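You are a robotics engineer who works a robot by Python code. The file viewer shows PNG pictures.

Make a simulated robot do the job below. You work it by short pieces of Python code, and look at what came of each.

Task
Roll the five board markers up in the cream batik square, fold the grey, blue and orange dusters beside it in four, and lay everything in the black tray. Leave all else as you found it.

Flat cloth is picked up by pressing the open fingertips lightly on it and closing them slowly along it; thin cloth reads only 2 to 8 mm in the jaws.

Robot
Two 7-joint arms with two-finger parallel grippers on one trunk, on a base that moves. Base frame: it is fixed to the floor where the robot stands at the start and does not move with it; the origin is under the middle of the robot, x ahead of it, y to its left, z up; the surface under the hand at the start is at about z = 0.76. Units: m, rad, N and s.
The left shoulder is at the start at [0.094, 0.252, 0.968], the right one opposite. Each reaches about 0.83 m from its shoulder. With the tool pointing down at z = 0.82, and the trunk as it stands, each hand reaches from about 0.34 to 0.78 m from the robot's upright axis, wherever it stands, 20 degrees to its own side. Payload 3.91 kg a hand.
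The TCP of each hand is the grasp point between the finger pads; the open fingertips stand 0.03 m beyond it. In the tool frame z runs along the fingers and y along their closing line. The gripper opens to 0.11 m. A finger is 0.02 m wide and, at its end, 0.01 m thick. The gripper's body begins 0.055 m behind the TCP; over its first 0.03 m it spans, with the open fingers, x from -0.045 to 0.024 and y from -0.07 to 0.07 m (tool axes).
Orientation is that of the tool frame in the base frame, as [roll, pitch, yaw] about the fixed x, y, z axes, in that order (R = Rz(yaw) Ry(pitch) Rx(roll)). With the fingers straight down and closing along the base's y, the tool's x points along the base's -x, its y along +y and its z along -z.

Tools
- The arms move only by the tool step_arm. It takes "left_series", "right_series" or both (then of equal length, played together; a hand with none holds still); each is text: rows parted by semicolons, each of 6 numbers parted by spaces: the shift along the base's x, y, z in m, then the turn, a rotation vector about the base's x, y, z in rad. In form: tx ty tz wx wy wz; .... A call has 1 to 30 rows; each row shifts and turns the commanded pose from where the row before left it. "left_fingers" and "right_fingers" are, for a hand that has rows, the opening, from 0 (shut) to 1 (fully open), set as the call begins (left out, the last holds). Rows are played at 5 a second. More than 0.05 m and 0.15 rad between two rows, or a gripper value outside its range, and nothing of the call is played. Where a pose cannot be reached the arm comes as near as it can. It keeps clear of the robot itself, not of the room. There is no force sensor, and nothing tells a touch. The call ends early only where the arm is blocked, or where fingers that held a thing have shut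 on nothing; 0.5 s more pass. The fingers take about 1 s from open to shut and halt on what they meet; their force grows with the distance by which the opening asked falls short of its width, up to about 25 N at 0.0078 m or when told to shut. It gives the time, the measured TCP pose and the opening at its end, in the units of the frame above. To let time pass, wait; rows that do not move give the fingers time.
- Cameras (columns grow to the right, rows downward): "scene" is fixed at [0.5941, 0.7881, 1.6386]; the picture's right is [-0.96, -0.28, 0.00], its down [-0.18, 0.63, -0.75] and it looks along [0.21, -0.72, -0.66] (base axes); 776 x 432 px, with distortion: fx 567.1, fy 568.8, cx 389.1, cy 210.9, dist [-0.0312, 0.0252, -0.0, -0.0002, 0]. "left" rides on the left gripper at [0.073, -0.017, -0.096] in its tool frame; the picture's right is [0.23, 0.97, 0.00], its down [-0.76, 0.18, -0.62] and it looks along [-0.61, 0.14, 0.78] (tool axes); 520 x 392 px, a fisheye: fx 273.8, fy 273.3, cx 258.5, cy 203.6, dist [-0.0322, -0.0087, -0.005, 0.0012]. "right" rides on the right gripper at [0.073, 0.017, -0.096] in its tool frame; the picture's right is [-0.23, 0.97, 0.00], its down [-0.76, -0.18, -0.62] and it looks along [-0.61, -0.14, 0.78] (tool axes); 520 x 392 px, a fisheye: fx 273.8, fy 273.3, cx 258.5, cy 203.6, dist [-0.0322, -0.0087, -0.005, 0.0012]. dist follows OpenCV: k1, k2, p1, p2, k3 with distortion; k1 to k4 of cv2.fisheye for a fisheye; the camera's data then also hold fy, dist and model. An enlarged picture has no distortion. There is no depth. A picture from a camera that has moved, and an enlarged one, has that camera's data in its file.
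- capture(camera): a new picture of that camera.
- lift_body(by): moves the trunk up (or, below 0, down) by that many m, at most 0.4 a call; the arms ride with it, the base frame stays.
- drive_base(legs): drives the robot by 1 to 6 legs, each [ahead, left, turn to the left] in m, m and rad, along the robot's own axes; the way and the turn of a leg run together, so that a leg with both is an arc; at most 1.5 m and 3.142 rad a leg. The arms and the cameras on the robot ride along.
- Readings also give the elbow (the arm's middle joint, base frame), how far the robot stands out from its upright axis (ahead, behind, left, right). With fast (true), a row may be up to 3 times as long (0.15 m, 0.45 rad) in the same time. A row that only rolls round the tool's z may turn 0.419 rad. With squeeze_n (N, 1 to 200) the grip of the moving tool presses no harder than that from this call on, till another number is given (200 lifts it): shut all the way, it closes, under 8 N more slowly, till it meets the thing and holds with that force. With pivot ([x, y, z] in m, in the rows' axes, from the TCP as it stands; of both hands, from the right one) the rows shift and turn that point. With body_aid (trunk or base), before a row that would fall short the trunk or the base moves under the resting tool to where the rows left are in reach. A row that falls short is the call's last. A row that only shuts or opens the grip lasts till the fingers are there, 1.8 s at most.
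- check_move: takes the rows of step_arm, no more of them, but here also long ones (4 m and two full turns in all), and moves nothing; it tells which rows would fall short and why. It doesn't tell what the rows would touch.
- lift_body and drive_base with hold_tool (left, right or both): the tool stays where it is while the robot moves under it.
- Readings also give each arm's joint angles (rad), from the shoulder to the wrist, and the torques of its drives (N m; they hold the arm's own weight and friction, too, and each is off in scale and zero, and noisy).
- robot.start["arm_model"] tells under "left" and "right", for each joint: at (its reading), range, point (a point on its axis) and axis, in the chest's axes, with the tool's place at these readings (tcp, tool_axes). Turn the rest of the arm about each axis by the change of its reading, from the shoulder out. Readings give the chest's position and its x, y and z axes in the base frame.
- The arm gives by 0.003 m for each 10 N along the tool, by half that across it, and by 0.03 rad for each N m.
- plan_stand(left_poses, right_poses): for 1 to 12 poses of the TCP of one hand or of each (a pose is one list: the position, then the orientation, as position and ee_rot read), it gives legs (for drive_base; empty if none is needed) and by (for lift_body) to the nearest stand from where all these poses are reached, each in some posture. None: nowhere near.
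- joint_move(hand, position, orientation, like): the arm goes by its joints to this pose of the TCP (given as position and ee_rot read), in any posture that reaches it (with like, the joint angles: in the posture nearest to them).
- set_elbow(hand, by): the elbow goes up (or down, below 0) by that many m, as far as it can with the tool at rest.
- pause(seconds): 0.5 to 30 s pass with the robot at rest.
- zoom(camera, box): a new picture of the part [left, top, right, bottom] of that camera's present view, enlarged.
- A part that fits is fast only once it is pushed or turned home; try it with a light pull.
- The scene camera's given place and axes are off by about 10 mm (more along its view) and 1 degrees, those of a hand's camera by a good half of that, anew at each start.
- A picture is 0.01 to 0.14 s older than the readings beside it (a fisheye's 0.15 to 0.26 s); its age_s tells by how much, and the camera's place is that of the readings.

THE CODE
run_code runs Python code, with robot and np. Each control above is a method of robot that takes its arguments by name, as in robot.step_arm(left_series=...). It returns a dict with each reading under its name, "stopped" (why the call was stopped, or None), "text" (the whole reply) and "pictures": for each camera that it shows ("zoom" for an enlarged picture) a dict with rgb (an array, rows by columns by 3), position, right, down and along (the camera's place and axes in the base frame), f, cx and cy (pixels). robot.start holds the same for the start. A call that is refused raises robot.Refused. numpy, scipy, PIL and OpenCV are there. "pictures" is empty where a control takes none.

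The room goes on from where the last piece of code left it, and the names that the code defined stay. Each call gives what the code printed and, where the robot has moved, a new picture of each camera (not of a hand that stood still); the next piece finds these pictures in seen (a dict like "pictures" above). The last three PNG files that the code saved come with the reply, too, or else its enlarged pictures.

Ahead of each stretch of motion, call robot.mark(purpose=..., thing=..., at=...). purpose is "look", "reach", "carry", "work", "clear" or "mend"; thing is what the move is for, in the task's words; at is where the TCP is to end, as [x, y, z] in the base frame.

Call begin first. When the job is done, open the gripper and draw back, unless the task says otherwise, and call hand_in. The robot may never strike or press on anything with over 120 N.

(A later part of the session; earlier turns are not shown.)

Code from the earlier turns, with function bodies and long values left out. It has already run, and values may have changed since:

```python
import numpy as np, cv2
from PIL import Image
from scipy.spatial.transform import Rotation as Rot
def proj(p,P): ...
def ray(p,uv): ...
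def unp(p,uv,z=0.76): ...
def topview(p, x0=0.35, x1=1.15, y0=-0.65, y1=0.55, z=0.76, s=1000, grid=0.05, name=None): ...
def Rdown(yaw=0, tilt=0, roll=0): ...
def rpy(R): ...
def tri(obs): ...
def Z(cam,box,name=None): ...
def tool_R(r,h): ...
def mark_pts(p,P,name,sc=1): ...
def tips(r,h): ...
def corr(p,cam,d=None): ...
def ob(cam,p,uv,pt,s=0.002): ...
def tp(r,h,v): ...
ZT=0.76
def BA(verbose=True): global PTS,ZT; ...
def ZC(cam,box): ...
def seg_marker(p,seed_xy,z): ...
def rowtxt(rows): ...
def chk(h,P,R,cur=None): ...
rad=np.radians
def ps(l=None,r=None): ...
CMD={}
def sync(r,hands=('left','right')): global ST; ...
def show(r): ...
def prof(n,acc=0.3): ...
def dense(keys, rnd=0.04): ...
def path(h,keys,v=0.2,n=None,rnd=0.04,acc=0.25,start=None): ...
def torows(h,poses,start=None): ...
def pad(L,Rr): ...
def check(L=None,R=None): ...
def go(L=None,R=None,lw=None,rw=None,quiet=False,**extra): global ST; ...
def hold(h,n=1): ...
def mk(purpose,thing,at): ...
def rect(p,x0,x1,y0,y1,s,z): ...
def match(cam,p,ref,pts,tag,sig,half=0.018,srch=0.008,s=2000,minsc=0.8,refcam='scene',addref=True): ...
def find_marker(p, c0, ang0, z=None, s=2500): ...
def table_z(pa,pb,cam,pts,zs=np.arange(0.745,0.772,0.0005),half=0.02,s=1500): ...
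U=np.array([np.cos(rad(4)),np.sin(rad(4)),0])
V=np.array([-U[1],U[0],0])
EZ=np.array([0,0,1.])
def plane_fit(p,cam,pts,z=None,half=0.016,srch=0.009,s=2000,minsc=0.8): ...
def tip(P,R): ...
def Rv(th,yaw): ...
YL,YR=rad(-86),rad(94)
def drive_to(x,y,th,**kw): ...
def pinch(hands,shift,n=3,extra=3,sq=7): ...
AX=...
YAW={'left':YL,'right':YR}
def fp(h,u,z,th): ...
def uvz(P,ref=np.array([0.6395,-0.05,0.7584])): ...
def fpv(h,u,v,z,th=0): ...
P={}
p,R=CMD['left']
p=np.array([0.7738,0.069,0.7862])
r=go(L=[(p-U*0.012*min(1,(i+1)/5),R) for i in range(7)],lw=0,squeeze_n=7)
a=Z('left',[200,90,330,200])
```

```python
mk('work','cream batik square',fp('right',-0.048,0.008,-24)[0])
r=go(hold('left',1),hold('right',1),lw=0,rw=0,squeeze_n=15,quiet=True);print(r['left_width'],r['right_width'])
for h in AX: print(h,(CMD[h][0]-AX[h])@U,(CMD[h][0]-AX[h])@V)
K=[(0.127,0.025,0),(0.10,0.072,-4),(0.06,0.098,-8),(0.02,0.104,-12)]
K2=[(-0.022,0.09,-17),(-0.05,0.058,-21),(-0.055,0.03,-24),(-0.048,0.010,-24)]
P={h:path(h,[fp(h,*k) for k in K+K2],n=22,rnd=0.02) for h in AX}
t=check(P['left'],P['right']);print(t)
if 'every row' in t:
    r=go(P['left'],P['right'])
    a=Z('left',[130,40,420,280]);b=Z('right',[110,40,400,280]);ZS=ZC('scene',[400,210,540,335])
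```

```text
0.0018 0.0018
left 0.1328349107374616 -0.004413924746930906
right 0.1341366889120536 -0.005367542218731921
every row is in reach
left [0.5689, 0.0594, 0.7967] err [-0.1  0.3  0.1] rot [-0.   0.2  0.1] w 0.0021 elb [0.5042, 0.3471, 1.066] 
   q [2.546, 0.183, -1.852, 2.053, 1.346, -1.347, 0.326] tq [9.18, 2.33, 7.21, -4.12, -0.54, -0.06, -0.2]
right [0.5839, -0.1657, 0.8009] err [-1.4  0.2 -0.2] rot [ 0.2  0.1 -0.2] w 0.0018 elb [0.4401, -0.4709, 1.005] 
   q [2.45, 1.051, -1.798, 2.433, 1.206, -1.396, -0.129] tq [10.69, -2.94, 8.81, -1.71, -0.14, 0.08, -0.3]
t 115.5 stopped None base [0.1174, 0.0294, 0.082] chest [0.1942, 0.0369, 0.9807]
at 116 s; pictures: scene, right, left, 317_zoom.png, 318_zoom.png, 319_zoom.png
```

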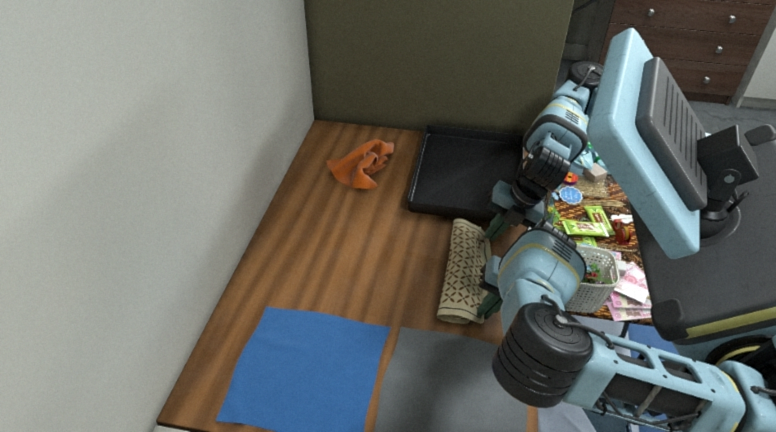

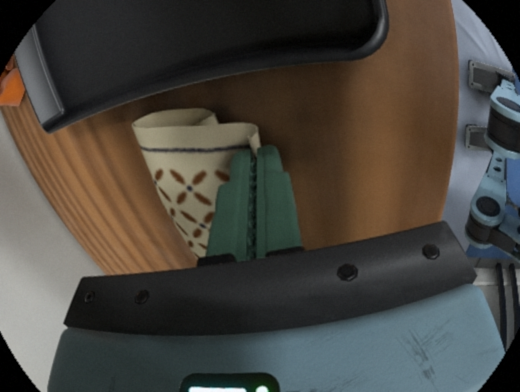

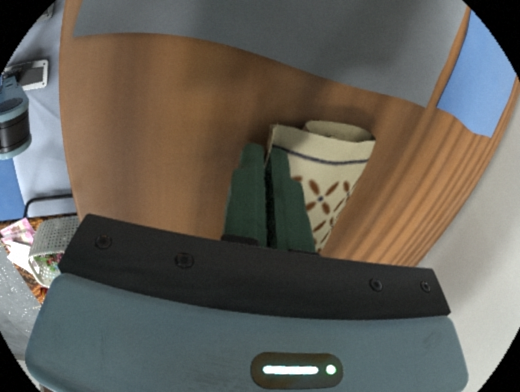

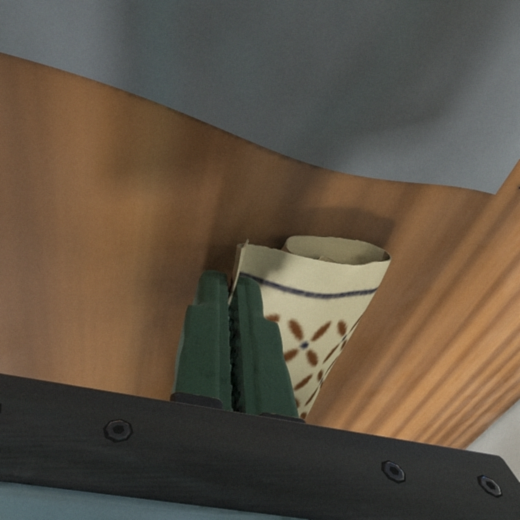

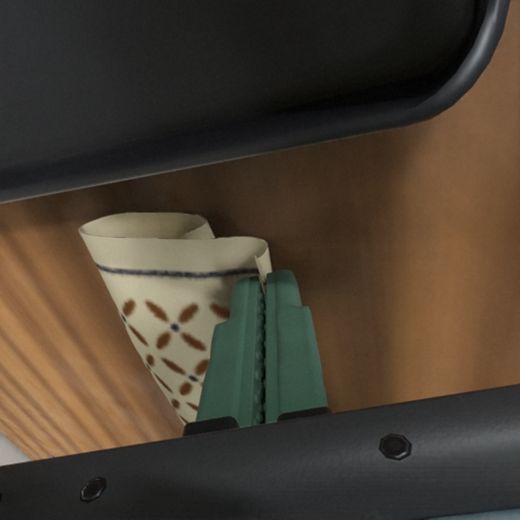

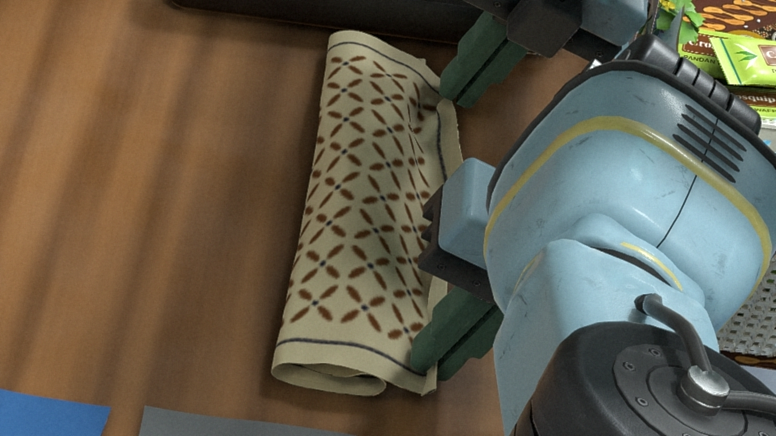

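```python
mk('clear','cream batik square',fp('right',-0.06,0.07,0)[0])
r=go(hold('left',2),hold('right',2),lw=0.012,rw=0.012,squeeze_n=200,quiet=True)
K=[(-0.060,0.028,-18),(-0.075,0.075,0)]
P={h:path(h,[fp(h,*k) for k in K],n=7,rnd=0.02) for h in AX}
t=check(P['left'],P['right']);print(t)
if 'every row' in t:
    r=go(P['left'],P['right'])
    a=Z('left',[200,60,460,280]);b=Z('right',[60,60,320,280]);ZS=ZC('scene',[400,210,540,335])
```

```text
every row is in reach
left [0.5543, 0.0589, 0.8638] err [ 0.1  0.8 -0.4] rot [ 0.  -0.   0.1] w 0.0122 elb [0.4981, 0.3621, 1.073] 
   q [2.559, 0.23, -1.662, 1.824, 1.883, -1.48, -0.017] tq [10.17, 1.51, 8.18, -4.38, -0.16, 0.03, -0.03]
right [0.5701, -0.1672, 0.868] err [-0.4 -0.3 -0.7] rot [0.2 0.  0.1] w 0.0117 elb [0.4521, -0.4519, 1.041] 
   q [2.599, 0.965, -1.705, 2.164, 1.845, -1.595, -0.372] tq [12.69, -3.88, 10.01, -2.88, 0.29, -0.04, -0.29]
t 118.2 stopped None base [0.1174, 0.0294, 0.082] chest [0.1946, 0.037, 0.9793]
at 118 s; pictures: scene, right, left, 324_zoom.png, 325_zoom.png, 326_zoom.png
```

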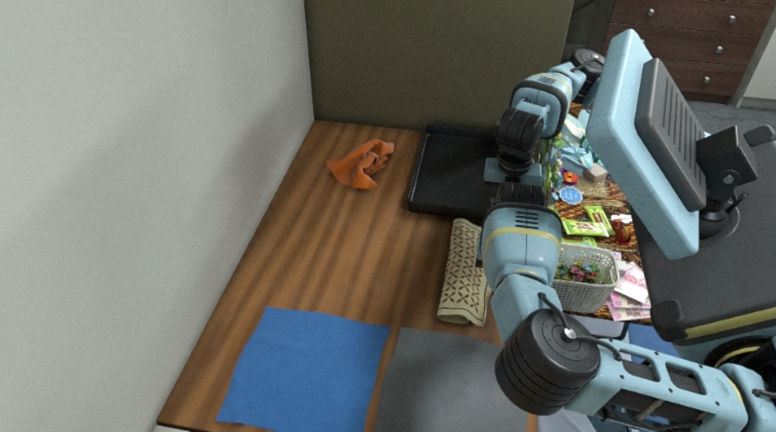

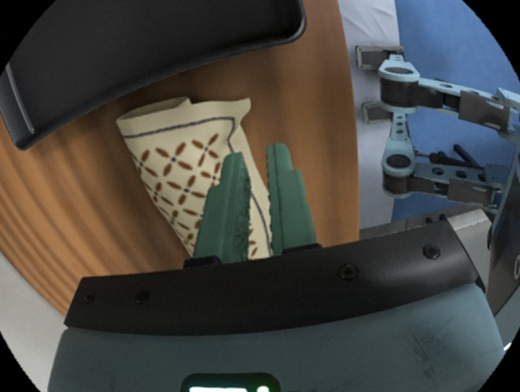

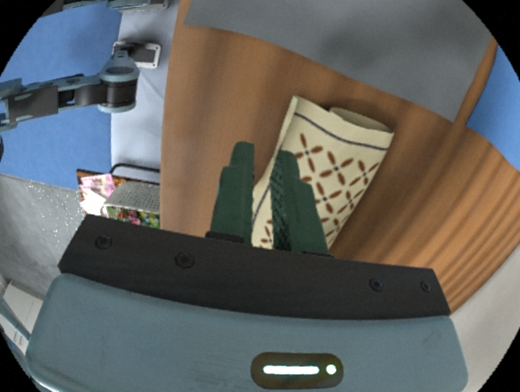

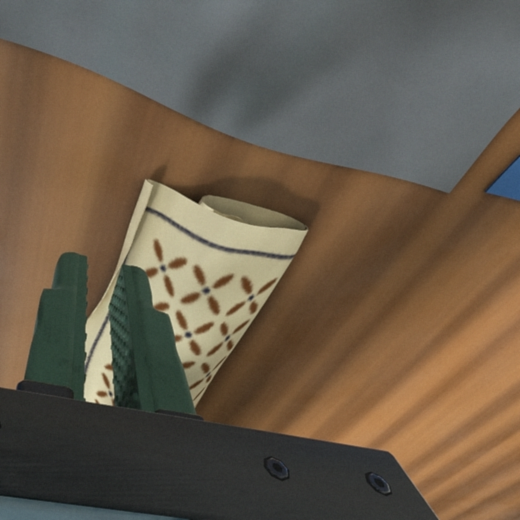

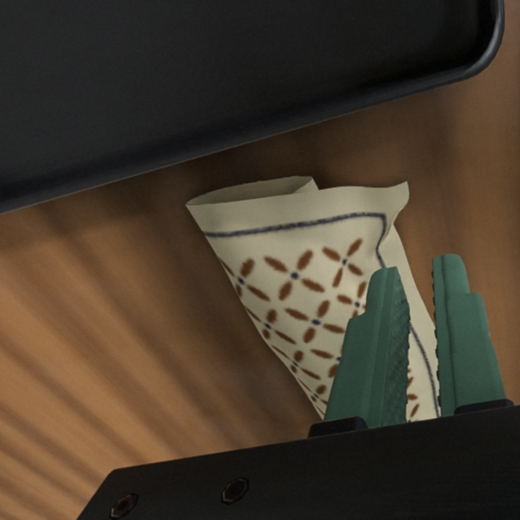

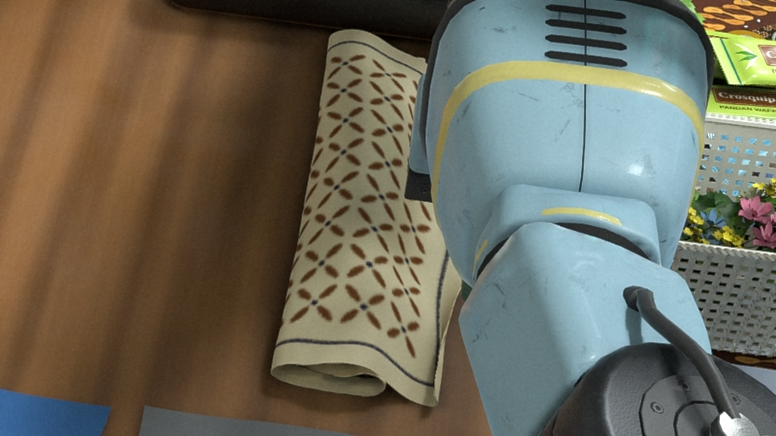

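```python
CR=np.array([0.6385,-0.048,0])
g=CR+U*0.003
mk('reach','cream batik square',g+EZ*0.795)
Rp=path('right',[tip(g+EZ*0.845-U*0.03-V*0.04,Rv(rad(0),YR)),tip(g+EZ*0.815,Rv(rad(0),YR))],n=9)
Lp=path('left',[((0.62,0.24,0.875),Rv(0,YL)),((0.70,0.335,0.86),Rv(0,YL))],n=9)
t=check(Lp,Rp);print(t)
if 'every row' in t:
    r=go(Lp,Rp,lw=0.03,rw=0.09)
    b=ZC('right',[110,0,400,260]);ZS=ZC('scene',[400,210,540,335])
    topview(b,0.55,0.72,-0.22,0.04,z=0.762+0.008,s=3000,grid=0.01,name='b.png');Image.fromarray(ZS['rgb']).save('c.png')
```

```text
every row is in reach
left [0.6999, 0.3361, 0.8601] err [-0.1  1.1  0.1] rot [-0.1 -0.   0.1] w 0.0302 elb [0.4401, 0.5012, 1.0342] 
   q [2.491, 0.695, -1.733, 1.45, 1.772, -1.604, -0.841] tq [11.82, -0.19, 7.32, -3.46, -0.18, 0.19, -0.07]
right [0.6409, -0.0482, 0.8446] err [-0.6 -0.4 -0.4] rot [ 0.2 -0.1  0.1] w 0.0902 elb [0.5321, -0.337, 1.0429] 
   q [2.499, 0.55, -1.716, 1.794, 1.798, -1.518, -0.339] tq [15.5, -1.99, 10.4, -3.07, 0.15, 0.12, -0.38]
t 120.6 stopped None base [0.1173, 0.0294, 0.082] chest [0.1946, 0.037, 0.979]
at 121 s; pictures: scene, right, left, b.png, c.png
```

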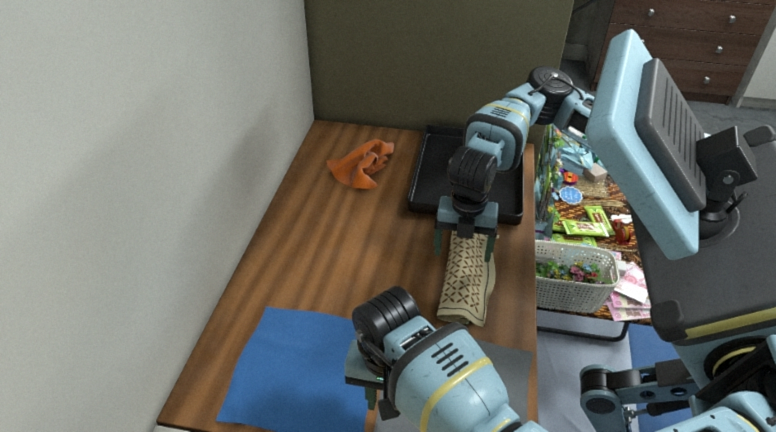

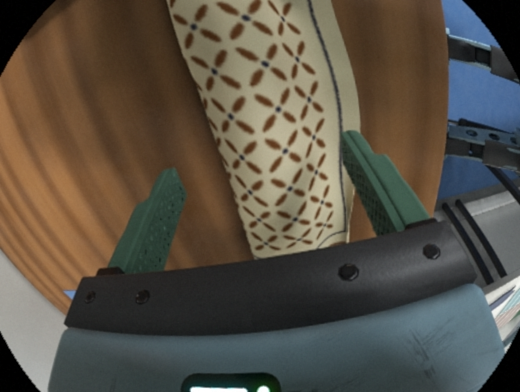

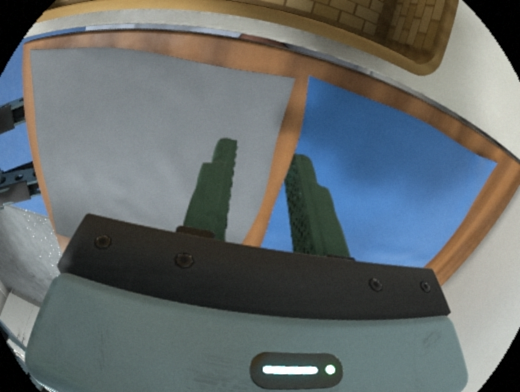

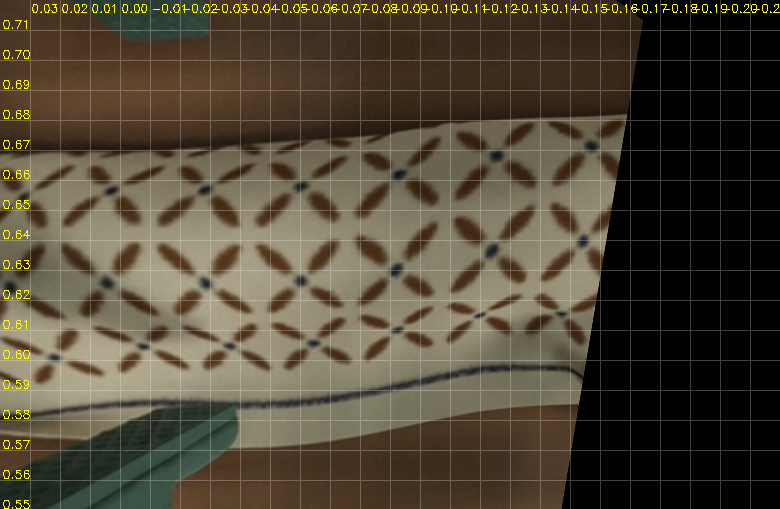

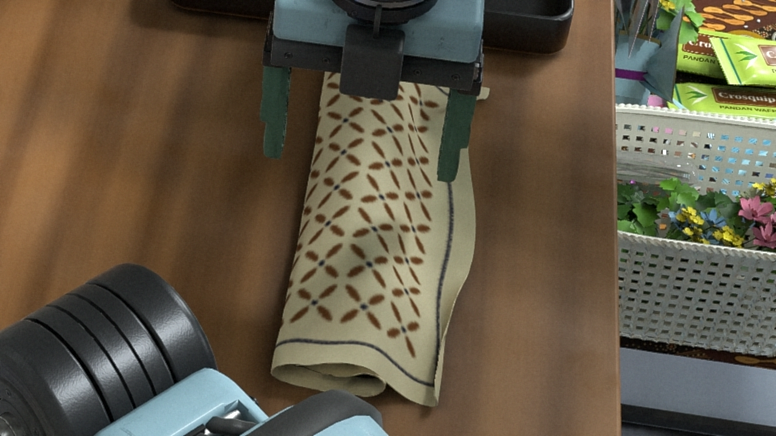

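```python
g=np.array([0.6365,-0.05,0])
r=go(R=path('right',[(g+EZ*0.7955,Rv(0,YR))],n=4),quiet=True);print(r['right_position'])
mk('work','cream batik square',[0.565,-0.055,0.797])
r=go(R=hold('right',7),rw=0.04,squeeze_n=6)
b=ZC('right',[110,0,400,260]);ZS=ZC('scene',[400,210,540,335])
```

```text
[0.6365, -0.0506, 0.7958]
left [0.6996, 0.3359, 0.8596] err [-0.4  0.9 -0.4] rot [-0.1 -0.   0.1] w 0.0302 elb [0.439, 0.501, 1.0341] 
   q [2.485, 0.695, -1.735, 1.452, 1.77, -1.6, -0.84] tq [11.58, -0.46, 7.88, -3.26, -0.01, 0.09, -0.18]
right [0.6363, -0.0505, 0.7962] err [-0.2 -0.5  0.7] rot [ 0.3 -0.   0.2] w 0.0437 elb [0.5352, -0.3412, 1.021] 
   q [2.424, 0.562, -1.766, 1.834, 1.712, -1.438, -0.314] tq [14.92, -1.47, 9.69, -2.27, 0.19, 0.11, -0.31]
t 127.4 stopped None base [0.1174, 0.0294, 0.082] chest [0.1942, 0.0367, 0.9805]
at 127 s; pictures: scene, right, 335_zoom.png, 336_zoom.png
```

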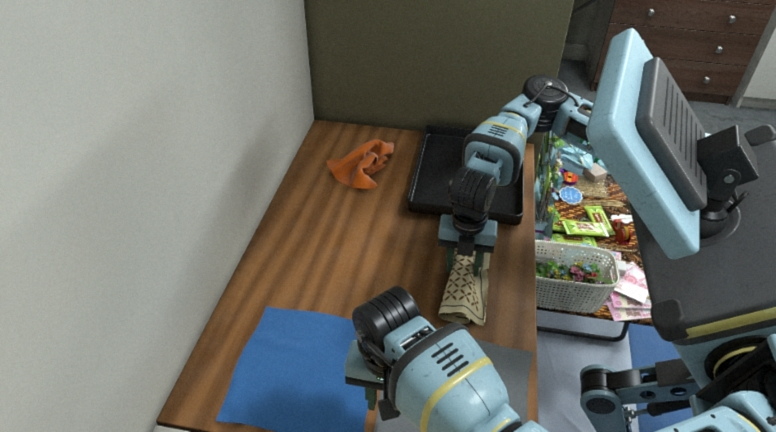

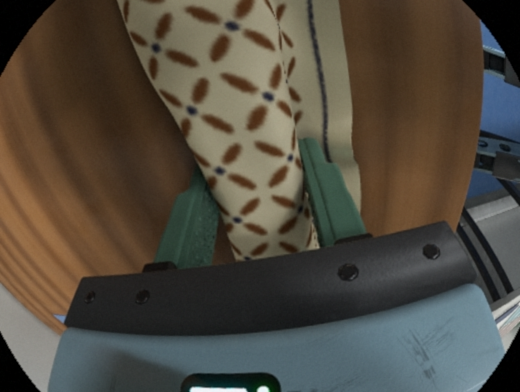

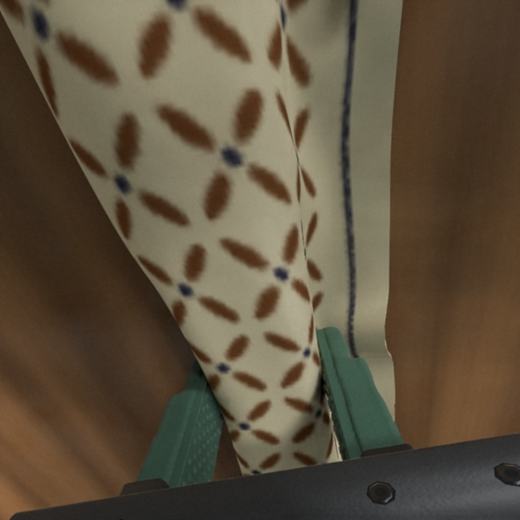

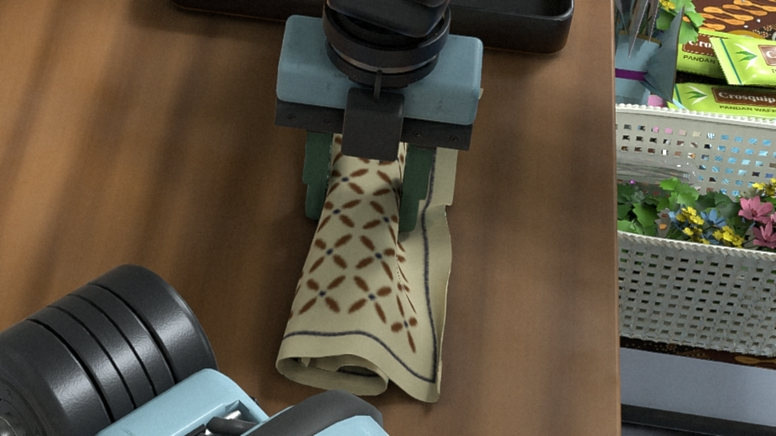

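```python
def rp(u,z,th): return tip(g+U*u+EZ*(0.7655+z),Rv(rad(th),YR))
Rp=path('right',[rp(-0.002,0.025,0),rp(-0.008,0.042,-15)],n=7,rnd=0.02)
r=go(R=Rp,rw=0.036,squeeze_n=6)
b=ZC('right',[110,0,400,260]);ZS=ZC('scene',[400,210,540,335])
```

```text
STOPPED time_s: 128.7
left_position: [0.6996, 0.336, 0.8595]
left_ee_rot: [-3.142, 0.002, 1.642]
left_width: 0.0302
left_joint angles: [2.487, 0.696, -1.733, 1.452, 1.77, -1.6, -0.84]
left_joint torques: [11.53, -0.32, 7.9, -3.36, 0.03, 0.11, -0.08]
left_elbow: [0.439, 0.501, 1.0341]
right_position: [0.6271, -0.0507, 0.8296]
right_ee_rot: [-2.994, 0.003, -1.497]
right_width: 0.0341
right_joint angles: [2.515, 0.597, -1.758, 1.97, 1.637, -1.424, -0.202]
right_joint torques: [15.51, -1.67, 10.57, -2.53, 0.17, 0.05, -0.3]
right_elbow: [0.525, -0.3519, 1.0448]
right joints allow a turn about the tool's z of: [3.142, -2.793]
trunk travel left (down, up): [-0.226, 0.288]
robot x, y, heading: [0.1173, 0.0294, 0.082]
stands out: [0.66, 0.32, 0.51, 0.48]
chest position: [0.1946, 0.0368, 0.9797]
chest axes: [[0.7906, 0.065, -0.6088], [-0.082, 0.9966, -0.0001], [0.6068, 0.05, 0.7933]]
stopped in row 5 (right hand): the held thing left the tool; the commanded pose is now the measured one
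left [0.6996, 0.336, 0.8595] err [-0.4  1.  -0.5] rot [-0.1 -0.   0.1] w 0.0302 elb [0.439, 0.501, 1.0341] 
   q [2.487, 0.696, -1.733, 1.452, 1.77, -1.6, -0.84] tq [11.53, -0.32, 7.9, -3.36, 0.03, 0.11, -0.08]
right [0.6271, -0.0507, 0.8296] err [ 6.3  0.4 -6.9] rot [-0.3  6.5  0.2] w 0.0341 elb [0.525, -0.3519, 1.0448] 
   q [2.515, 0.597, -1.758, 1.97, 1.637, -1.424, -0.202] tq [15.51, -1.67, 10.57, -2.53, 0.17, 0.05, -0.3]
t 128.7 stopped stopped in row 5 (right hand): the held thing left the tool; the commanded pose is now the measured one base [0.1173, 0.0294, 0.082] chest [0.1946, 0.0368, 0.9797]
Traceback (most recent call last):
  File "code62", line 4, in <module>
    r=go(R=Rp,rw=0.036,squeeze_n=6)
  File "code15", line 69, in go
    print('STOPPED',r['text']);show(r);sync(r);raise RuntimeError('stopped')
                                               ^^^^^^^^^^^^^^^^^^^^^^^^^^^^^
RuntimeError: stopped
at 129 s; pictures: scene, right
```

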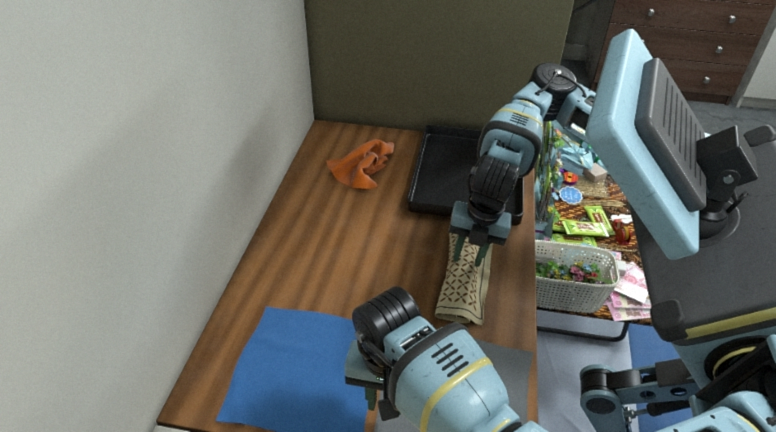

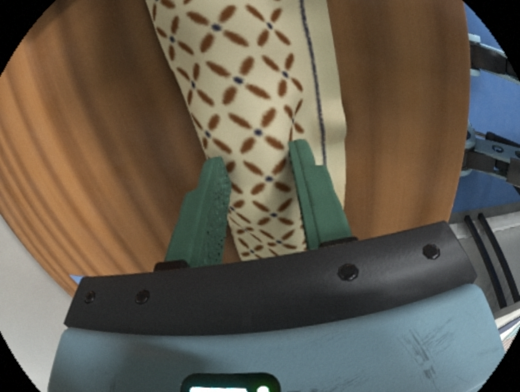

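```python
b=ZC('right',[110,0,400,270]);ZS=ZC('scene',[410,215,520,335]);ZS2=ZC('scene',[425,290,495,332])
```

```text
at 129 s; pictures: 340_zoom.png, 341_zoom.png, 342_zoom.png
```

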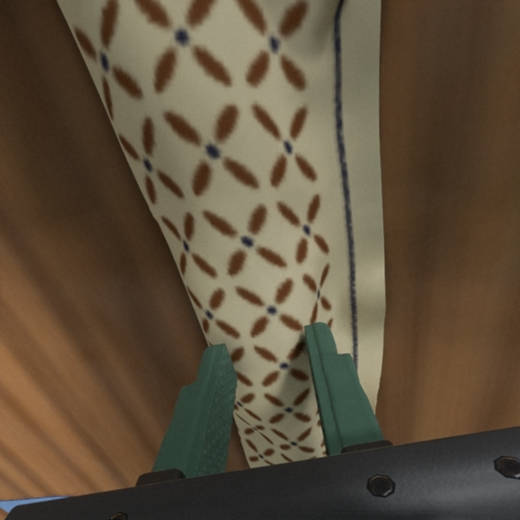

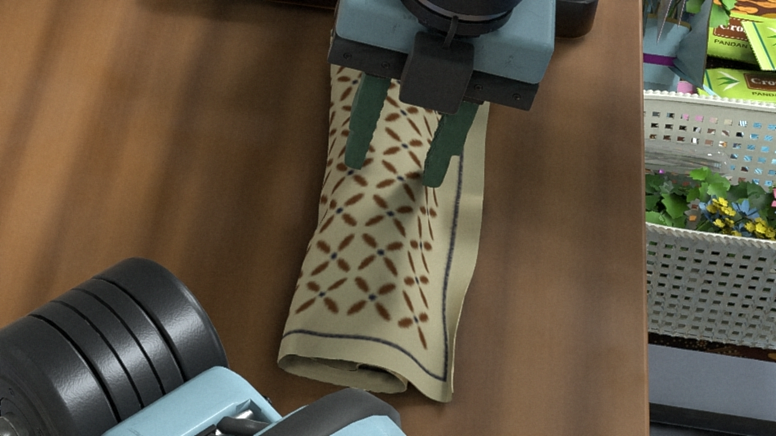

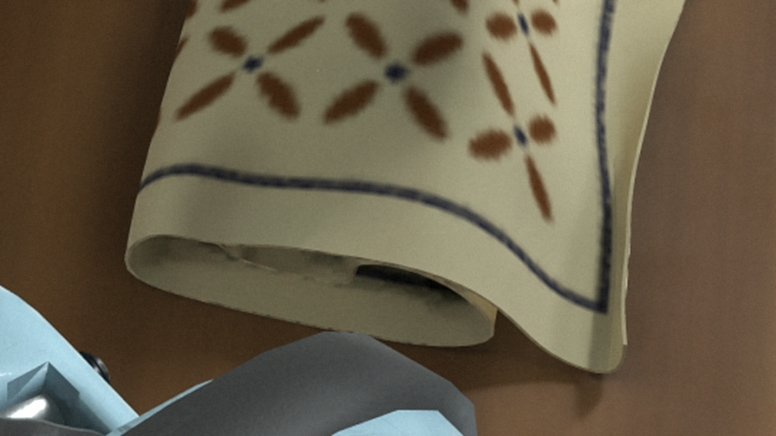

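```python
for z in (0.76,0.768,0.776): print(unp(ZS2,[(360,272),(455,290),(130,255),(495,335)],z).round(4).tolist())
ZS3=ZC('scene',[448,308,478,326])
im=(255*(ZS3['rgb']/255.)**0.55).astype(np.uint8);Image.fromarray(im).save('a.png')
ZS4=ZC('scene',[415,205,515,335]);topview(ZS4,0.55,0.72,-0.22,0.12,z=ZT+0.015,s=3000,grid=0.02,name='b.png')
```

```text
[[0.6282, 0.0711, 0.76], [0.6101, 0.0705, 0.76], [0.6713, 0.0787, 0.76], [0.6011, 0.0791, 0.76]]
[[0.6278, 0.0776, 0.768], [0.6098, 0.077, 0.768], [0.6705, 0.0851, 0.768], [0.601, 0.0855, 0.768]]
[[0.6274, 0.0841, 0.776], [0.6096, 0.0836, 0.776], [0.6697, 0.0916, 0.776], [0.6008, 0.092, 0.776]]
at 129 s; pictures: a.png, b.png
```

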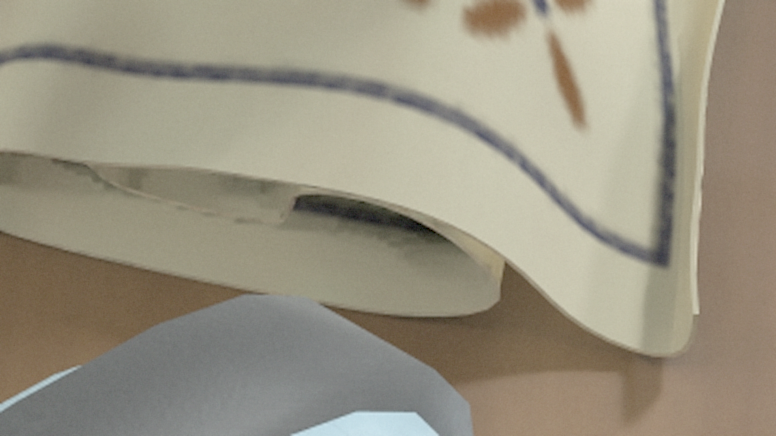

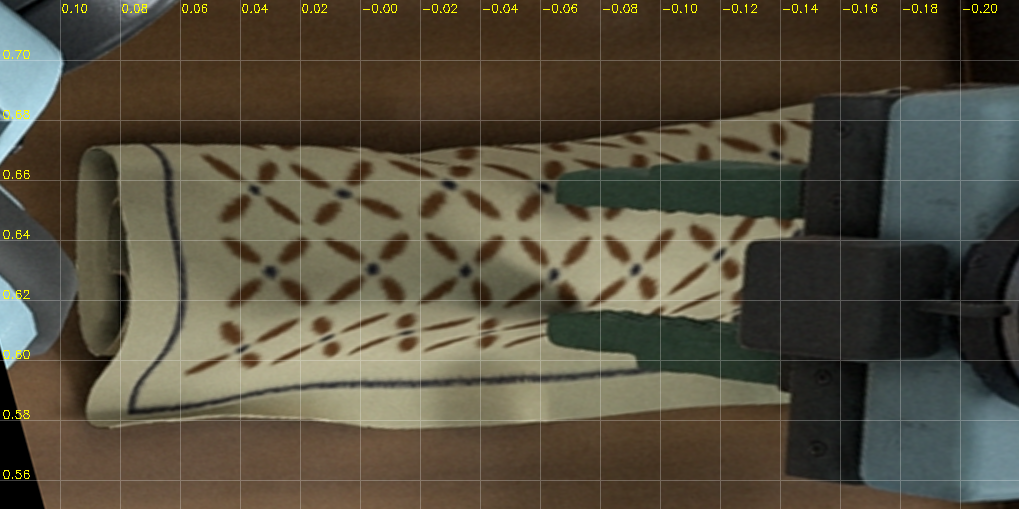

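```python
PR=np.array([0.718,0.152,0]);PL=np.array([0.711,0.343,0])
mk('reach','grey duster',PR+EZ*0.795)
Rp=path('right',[((0.64,-0.03,0.86),Rv(0,YR)),((0.705,0.12,0.855),Rv(0,YR)),(PR+EZ*0.825,Rv(0,YR))],n=10)
Lp=path('left',[(PL+EZ*0.822,Rv(0,YL))],n=10)
t=check(Lp,Rp);print(t)
if 'every row' in t:
    r=go(Lp,Rp,lw=0.028,rw=0.028,squeeze_n=200)
    a=ZC('left',[150,40,400,260]);b=ZC('right',[130,40,380,260])
    topview(a,0.66,0.80,0.26,0.40,z=0.755,s=4000,grid=0.01,name='a.png');topview(b,0.66,0.80,0.09,0.23,z=0.760,s=4000,grid=0.01,name='b.png')
    ZS=ZC('scene',[410,210,520,335]);Image.fromarray(ZS['rgb']).save('c.png')
```

```text
every row is in reach
left [0.711, 0.3431, 0.8216] err [ 0.   0.1 -0.4] rot [ 0. -0. -0.] w 0.027 elb [0.4449, 0.4999, 1.0149] 
   q [2.419, 0.689, -1.745, 1.414, 1.726, -1.545, -0.873] tq [12.15, 0.04, 7.58, -3.37, -0.09, 0.13, -0.21]
right [0.7174, 0.1516, 0.8253] err [-0.6 -0.4  0.3] rot [ 0.1 -0.1  0.2] w 0.0281 elb [0.5441, -0.1038, 1.013] 
   q [2.381, -0.162, -1.705, 0.836, 1.789, -1.555, -0.576] tq [19.13, 0.74, 8.09, -2.54, 0.21, 0.09, -0.28]
t 131.7 stopped None base [0.1174, 0.0294, 0.082] chest [0.1947, 0.0367, 0.9795]
at 132 s; pictures: scene, right, left, a.png, b.png, c.png
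```

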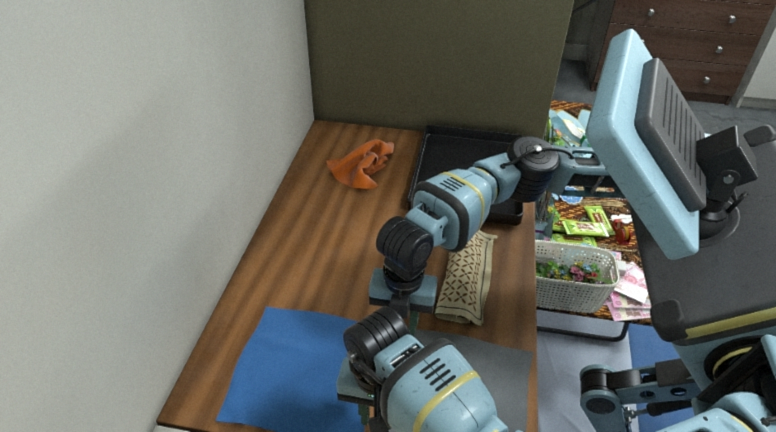

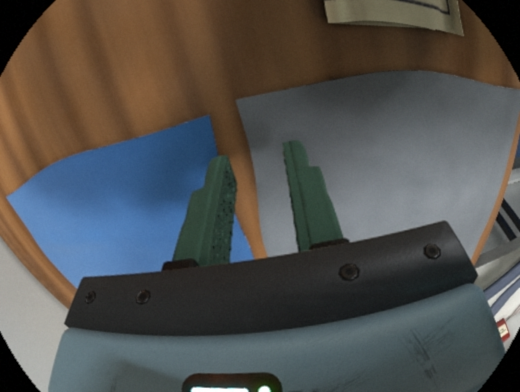

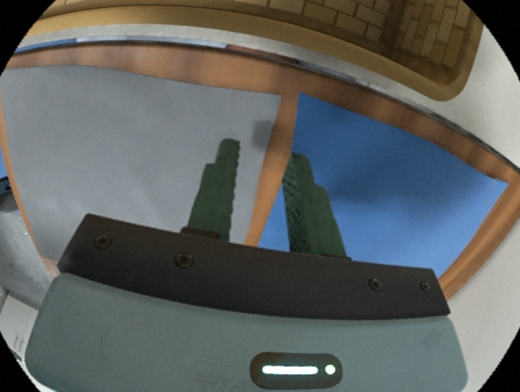

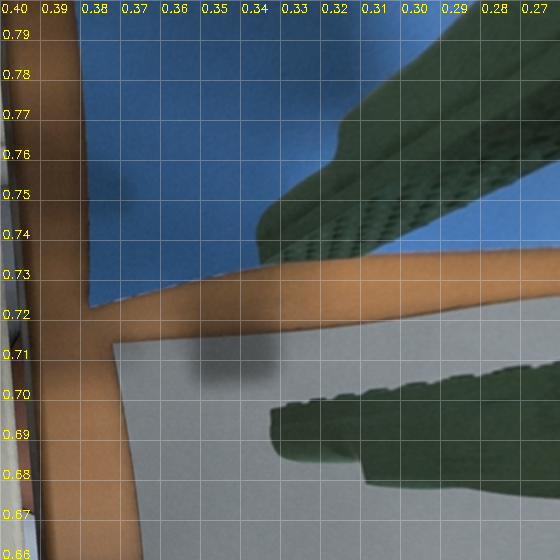

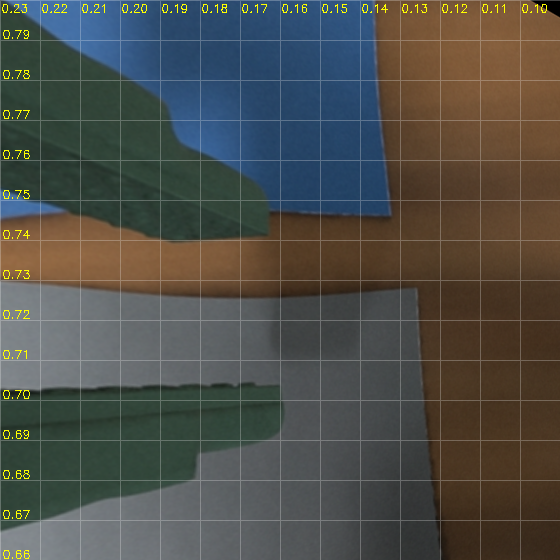

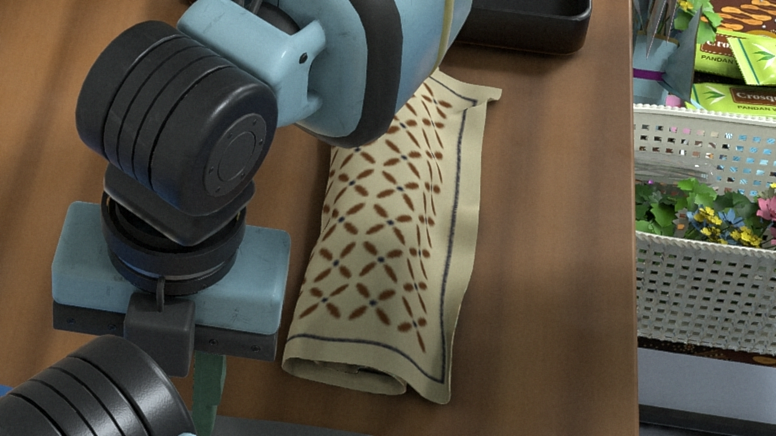

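```python
PL=np.array([0.7062,0.333,0]);PR=np.array([0.7158,0.152,0])
r=go(path('left',[(PL+EZ*0.80,Rv(0,YL)),(PL+EZ*0.787,Rv(0,YL))],n=5,rnd=0.008),path('right',[(PR+EZ*0.805,Rv(0,YR)),(PR+EZ*0.7935,Rv(0,YR))],n=5,rnd=0.008))
a=Z('left',[190,80,350,220]);b=Z('right',[180,80,340,220])
```

```text
left [0.7053, 0.3329, 0.789] err [-0.9 -0.1  2. ] rot [ 0.  -0.1  0.1] w 0.027 elb [0.4469, 0.4999, 1.0] 
   q [2.363, 0.689, -1.752, 1.456, 1.688, -1.491, -0.831] tq [10.44, -1.32, 7.15, -3.15, 0.04, 0.17, -0.14]
right [0.7158, 0.1518, 0.7958] err [-0.  -0.2  2.3] rot [ 0.1 -0.2  0.1] w 0.0281 elb [0.5459, -0.1059, 1.001] 
   q [2.344, -0.157, -1.749, 0.86, 1.789, -1.497, -0.562] tq [16.54, -0.65, 6.93, -2.64, 0.25, -0.06, -0.37]
t 133.2 stopped None base [0.1174, 0.0294, 0.082] chest [0.1941, 0.0366, 0.9798]
at 133 s; pictures: scene, right, left, 352_zoom.png, 353_zoom.png
```

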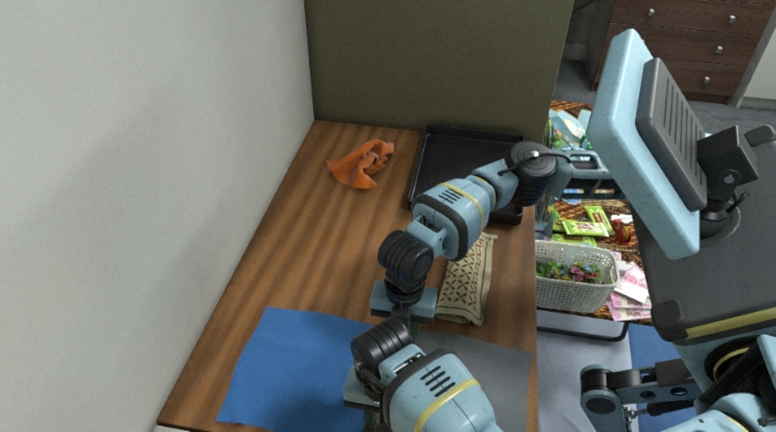

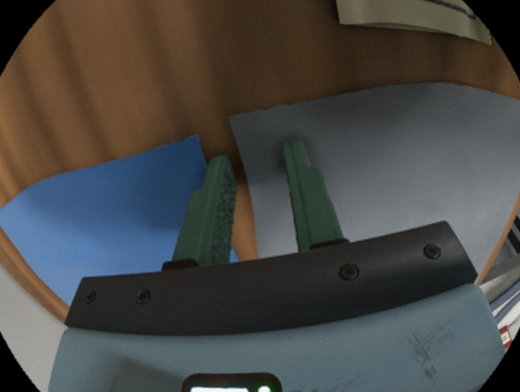

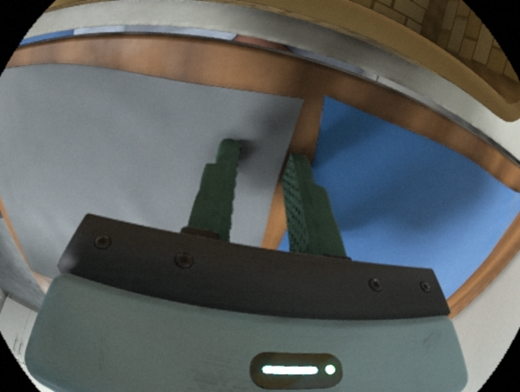

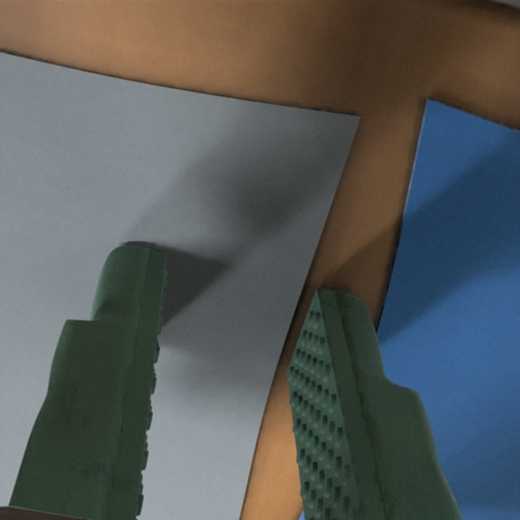

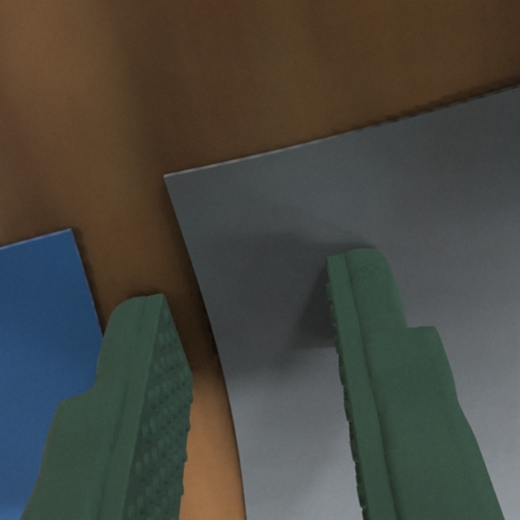

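```python
def edge_pinch(zs,dirs,shift=0.012,n=5,extra=2):
    P={}
    for h in zs:
        p,R=CMD[h];p=np.array([p[0],p[1],zs[h]]);d=dirs[h] if isinstance(dirs,dict) else dirs
        P[h]=[(p+d*shift*min(1,(i+1)/n),R) for i in range(n+extra)]
    return go(P.get('left'),P.get('right'),lw=0,rw=0,squeeze_n=7)
mk('work','grey duster',[0.485,0.142,0.80])
r=edge_pinch({'left':0.786,'right':0.793},-U)
a=Z('left',[200,90,330,200]);b=Z('right',[190,90,320,200])
```

```text
left [0.6926, 0.3314, 0.7891] err [-1.6 -0.8  3.1] rot [-0.1 -0.3 -0.1] w 0.0029 elb [0.4399, 0.508, 1.0039] 
   q [2.384, 0.719, -1.775, 1.524, 1.693, -1.473, -0.798] tq [9.31, -0.13, 5.89, -2.9, -0.12, 0.21, -0.1]
right [0.7028, 0.151, 0.7957] err [-1.  -0.2  2.7] rot [ 0.1 -0.2 -0. ] w 0.0047 elb [0.5489, -0.1161, 1.0032] 
   q [2.353, -0.124, -1.744, 0.955, 1.782, -1.489, -0.499] tq [16.03, 0.21, 6.92, -2.08, 0.11, 0.05, -0.28]
t 135.0 stopped None base [0.1174, 0.0294, 0.082] chest [0.1936, 0.0365, 0.9792]
at 135 s; pictures: scene, right, left, 356_zoom.png, 357_zoom.png
```

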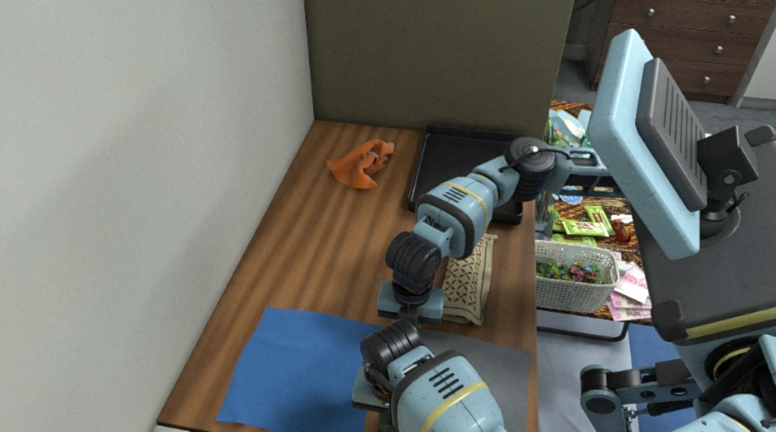

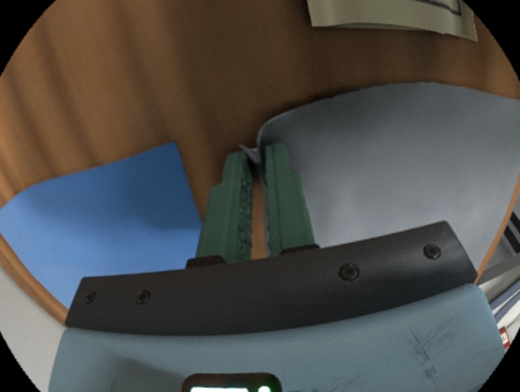

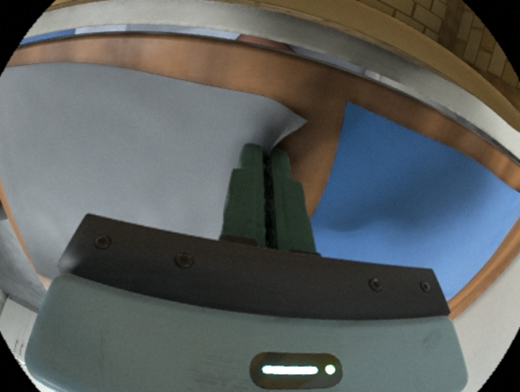

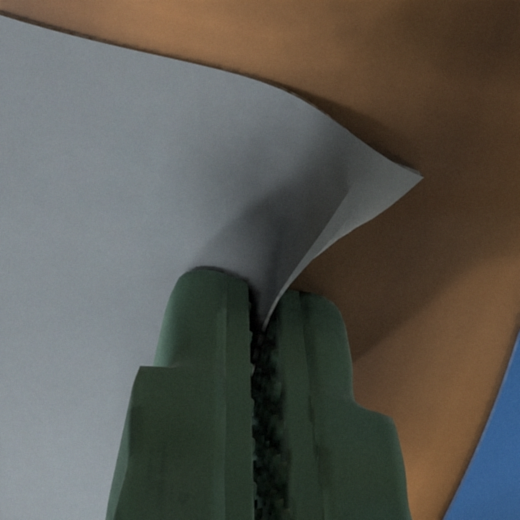

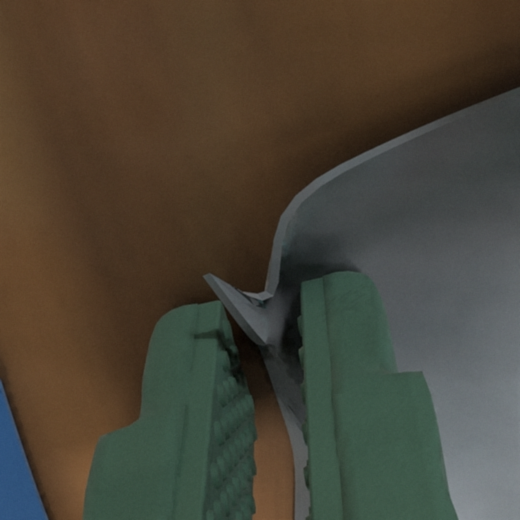

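```python
r=go(hold('left',1),hold('right',1),lw=0,rw=0,squeeze_n=15,quiet=True);print(r['left_width'],r['right_width'])
ZCL={'left':0.7590,'right':0.7650}
def foldkeys(h,p0,p1,apex,zend,th_end,yaw,ax=V,fr=(0.12,0.5,0.86,1.0),hs=None):
    hs=hs or (0.035,apex,0.045,zend);K=[]
    for f,z in zip(fr,hs):
        R=Rot.from_rotvec(ax*rad(th_end*f)).as_matrix()@Rdown(yaw)
        K.append(tip(np.r_[p0[:2]+(p1[:2]-p0[:2])*f,ZCL[h]+z],R))
    return K
T={'left':np.array([0.497,0.322]),'right':np.array([0.503,0.1415])};TH={'left':-8,'right':-18}
P={h:path(h,foldkeys(h,CMD[h][0],T[h],0.092,0.028,TH[h],YAW[h]),n=17,rnd=0.04) for h in T}
t=check(P['left'],P['right']);print(t)
if 'every row' in t:
    r=go(P['left'],P['right'])
    a=ZC('left',[130,20,420,260]);b=ZC('right',[110,20,400,260]);ZS=ZC('scene',[360,300,560,432])
```

```text
0.0026 0.0026
every row is in reach
left [0.4925, 0.3214, 0.8175] err [-0.3 -0.3  0.8] rot [-0.3  0.1 -0.1] w 0.0026 elb [0.322, 0.5929, 1.0091] 
   q [2.524, 1.154, -1.744, 2.428, 1.595, -1.497, -0.316] tq [6.41, -0.93, 6.61, -3.96, -0.31, 0.01, -0.09]
right [0.4933, 0.1403, 0.8214] err [-0.5 -0.6 -0.1] rot [0.2 0.2 0.2] w 0.0023 elb [0.5351, -0.1441, 1.0881] 
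   q [2.62, -0.044, -1.742, 1.965, 1.58, -1.379, 0.44] tq [13.26, 1.84, 9.58, -3.3, 0.01, -0.32, -0.29]
t 140.2 stopped None base [0.1174, 0.0294, 0.082] chest [0.195, 0.0369, 0.9785]
at 140 s; pictures: scene, right, left, 362_zoom.png, 363_zoom.png, 364_zoom.png
```

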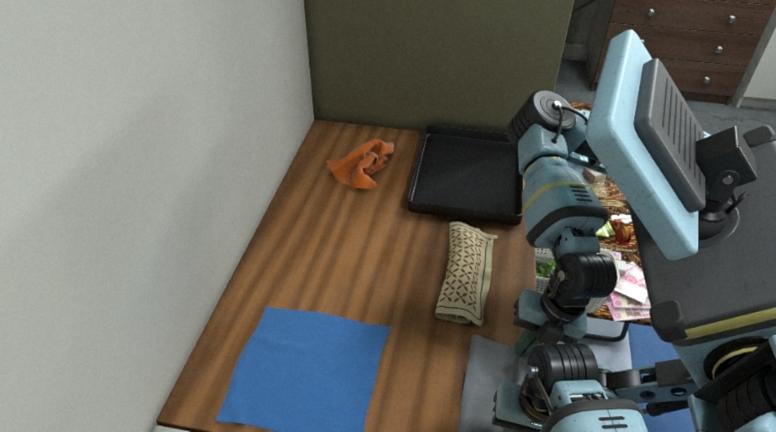

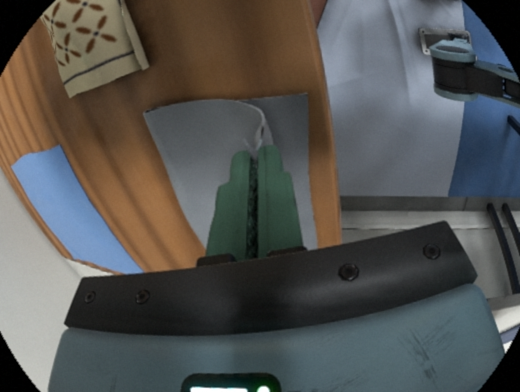

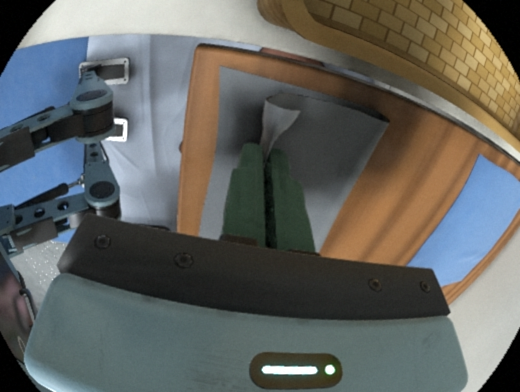

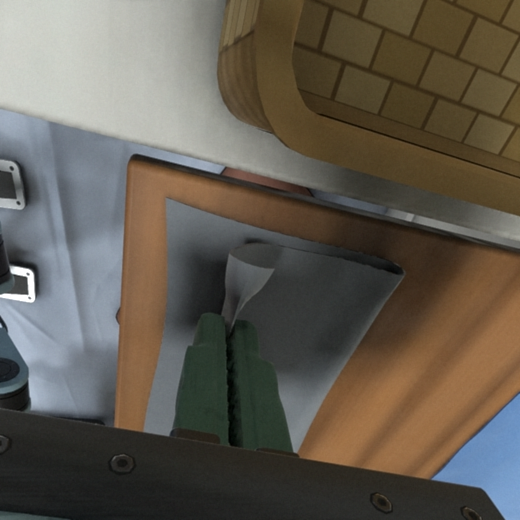

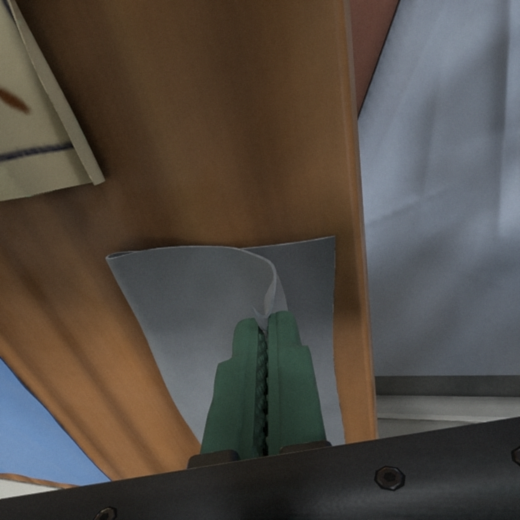

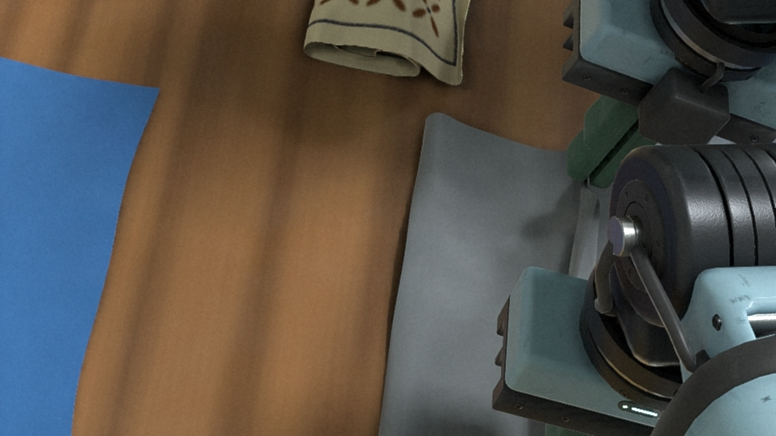

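```python
print('left: near corner',unp(a,[(167,197),(160,345)],0.7545).round(4),'fold',unp(a,[(404,271),(345,368)],0.7545+0.005).round(4))
print('right: near corner',unp(b,[(335,236),(334,335)],0.7605).round(4),'fold',unp(b,[(106,258),(150,355)],0.7605+0.005).round(4))
```

```text
left: near corner [[0.4632 0.3607 0.7545]
 [0.4741 0.2887 0.7545]] fold [[0.5823 0.3616 0.7595]
 [0.5846 0.3005 0.7595]]
right: near corner [[0.4796 0.115  0.7605]
 [0.4823 0.1633 0.7605]] fold [[0.5975 0.1159 0.7655]
 [0.5987 0.178  0.7655]]
at 140 s; pictures: none, as the robot has not moved
```

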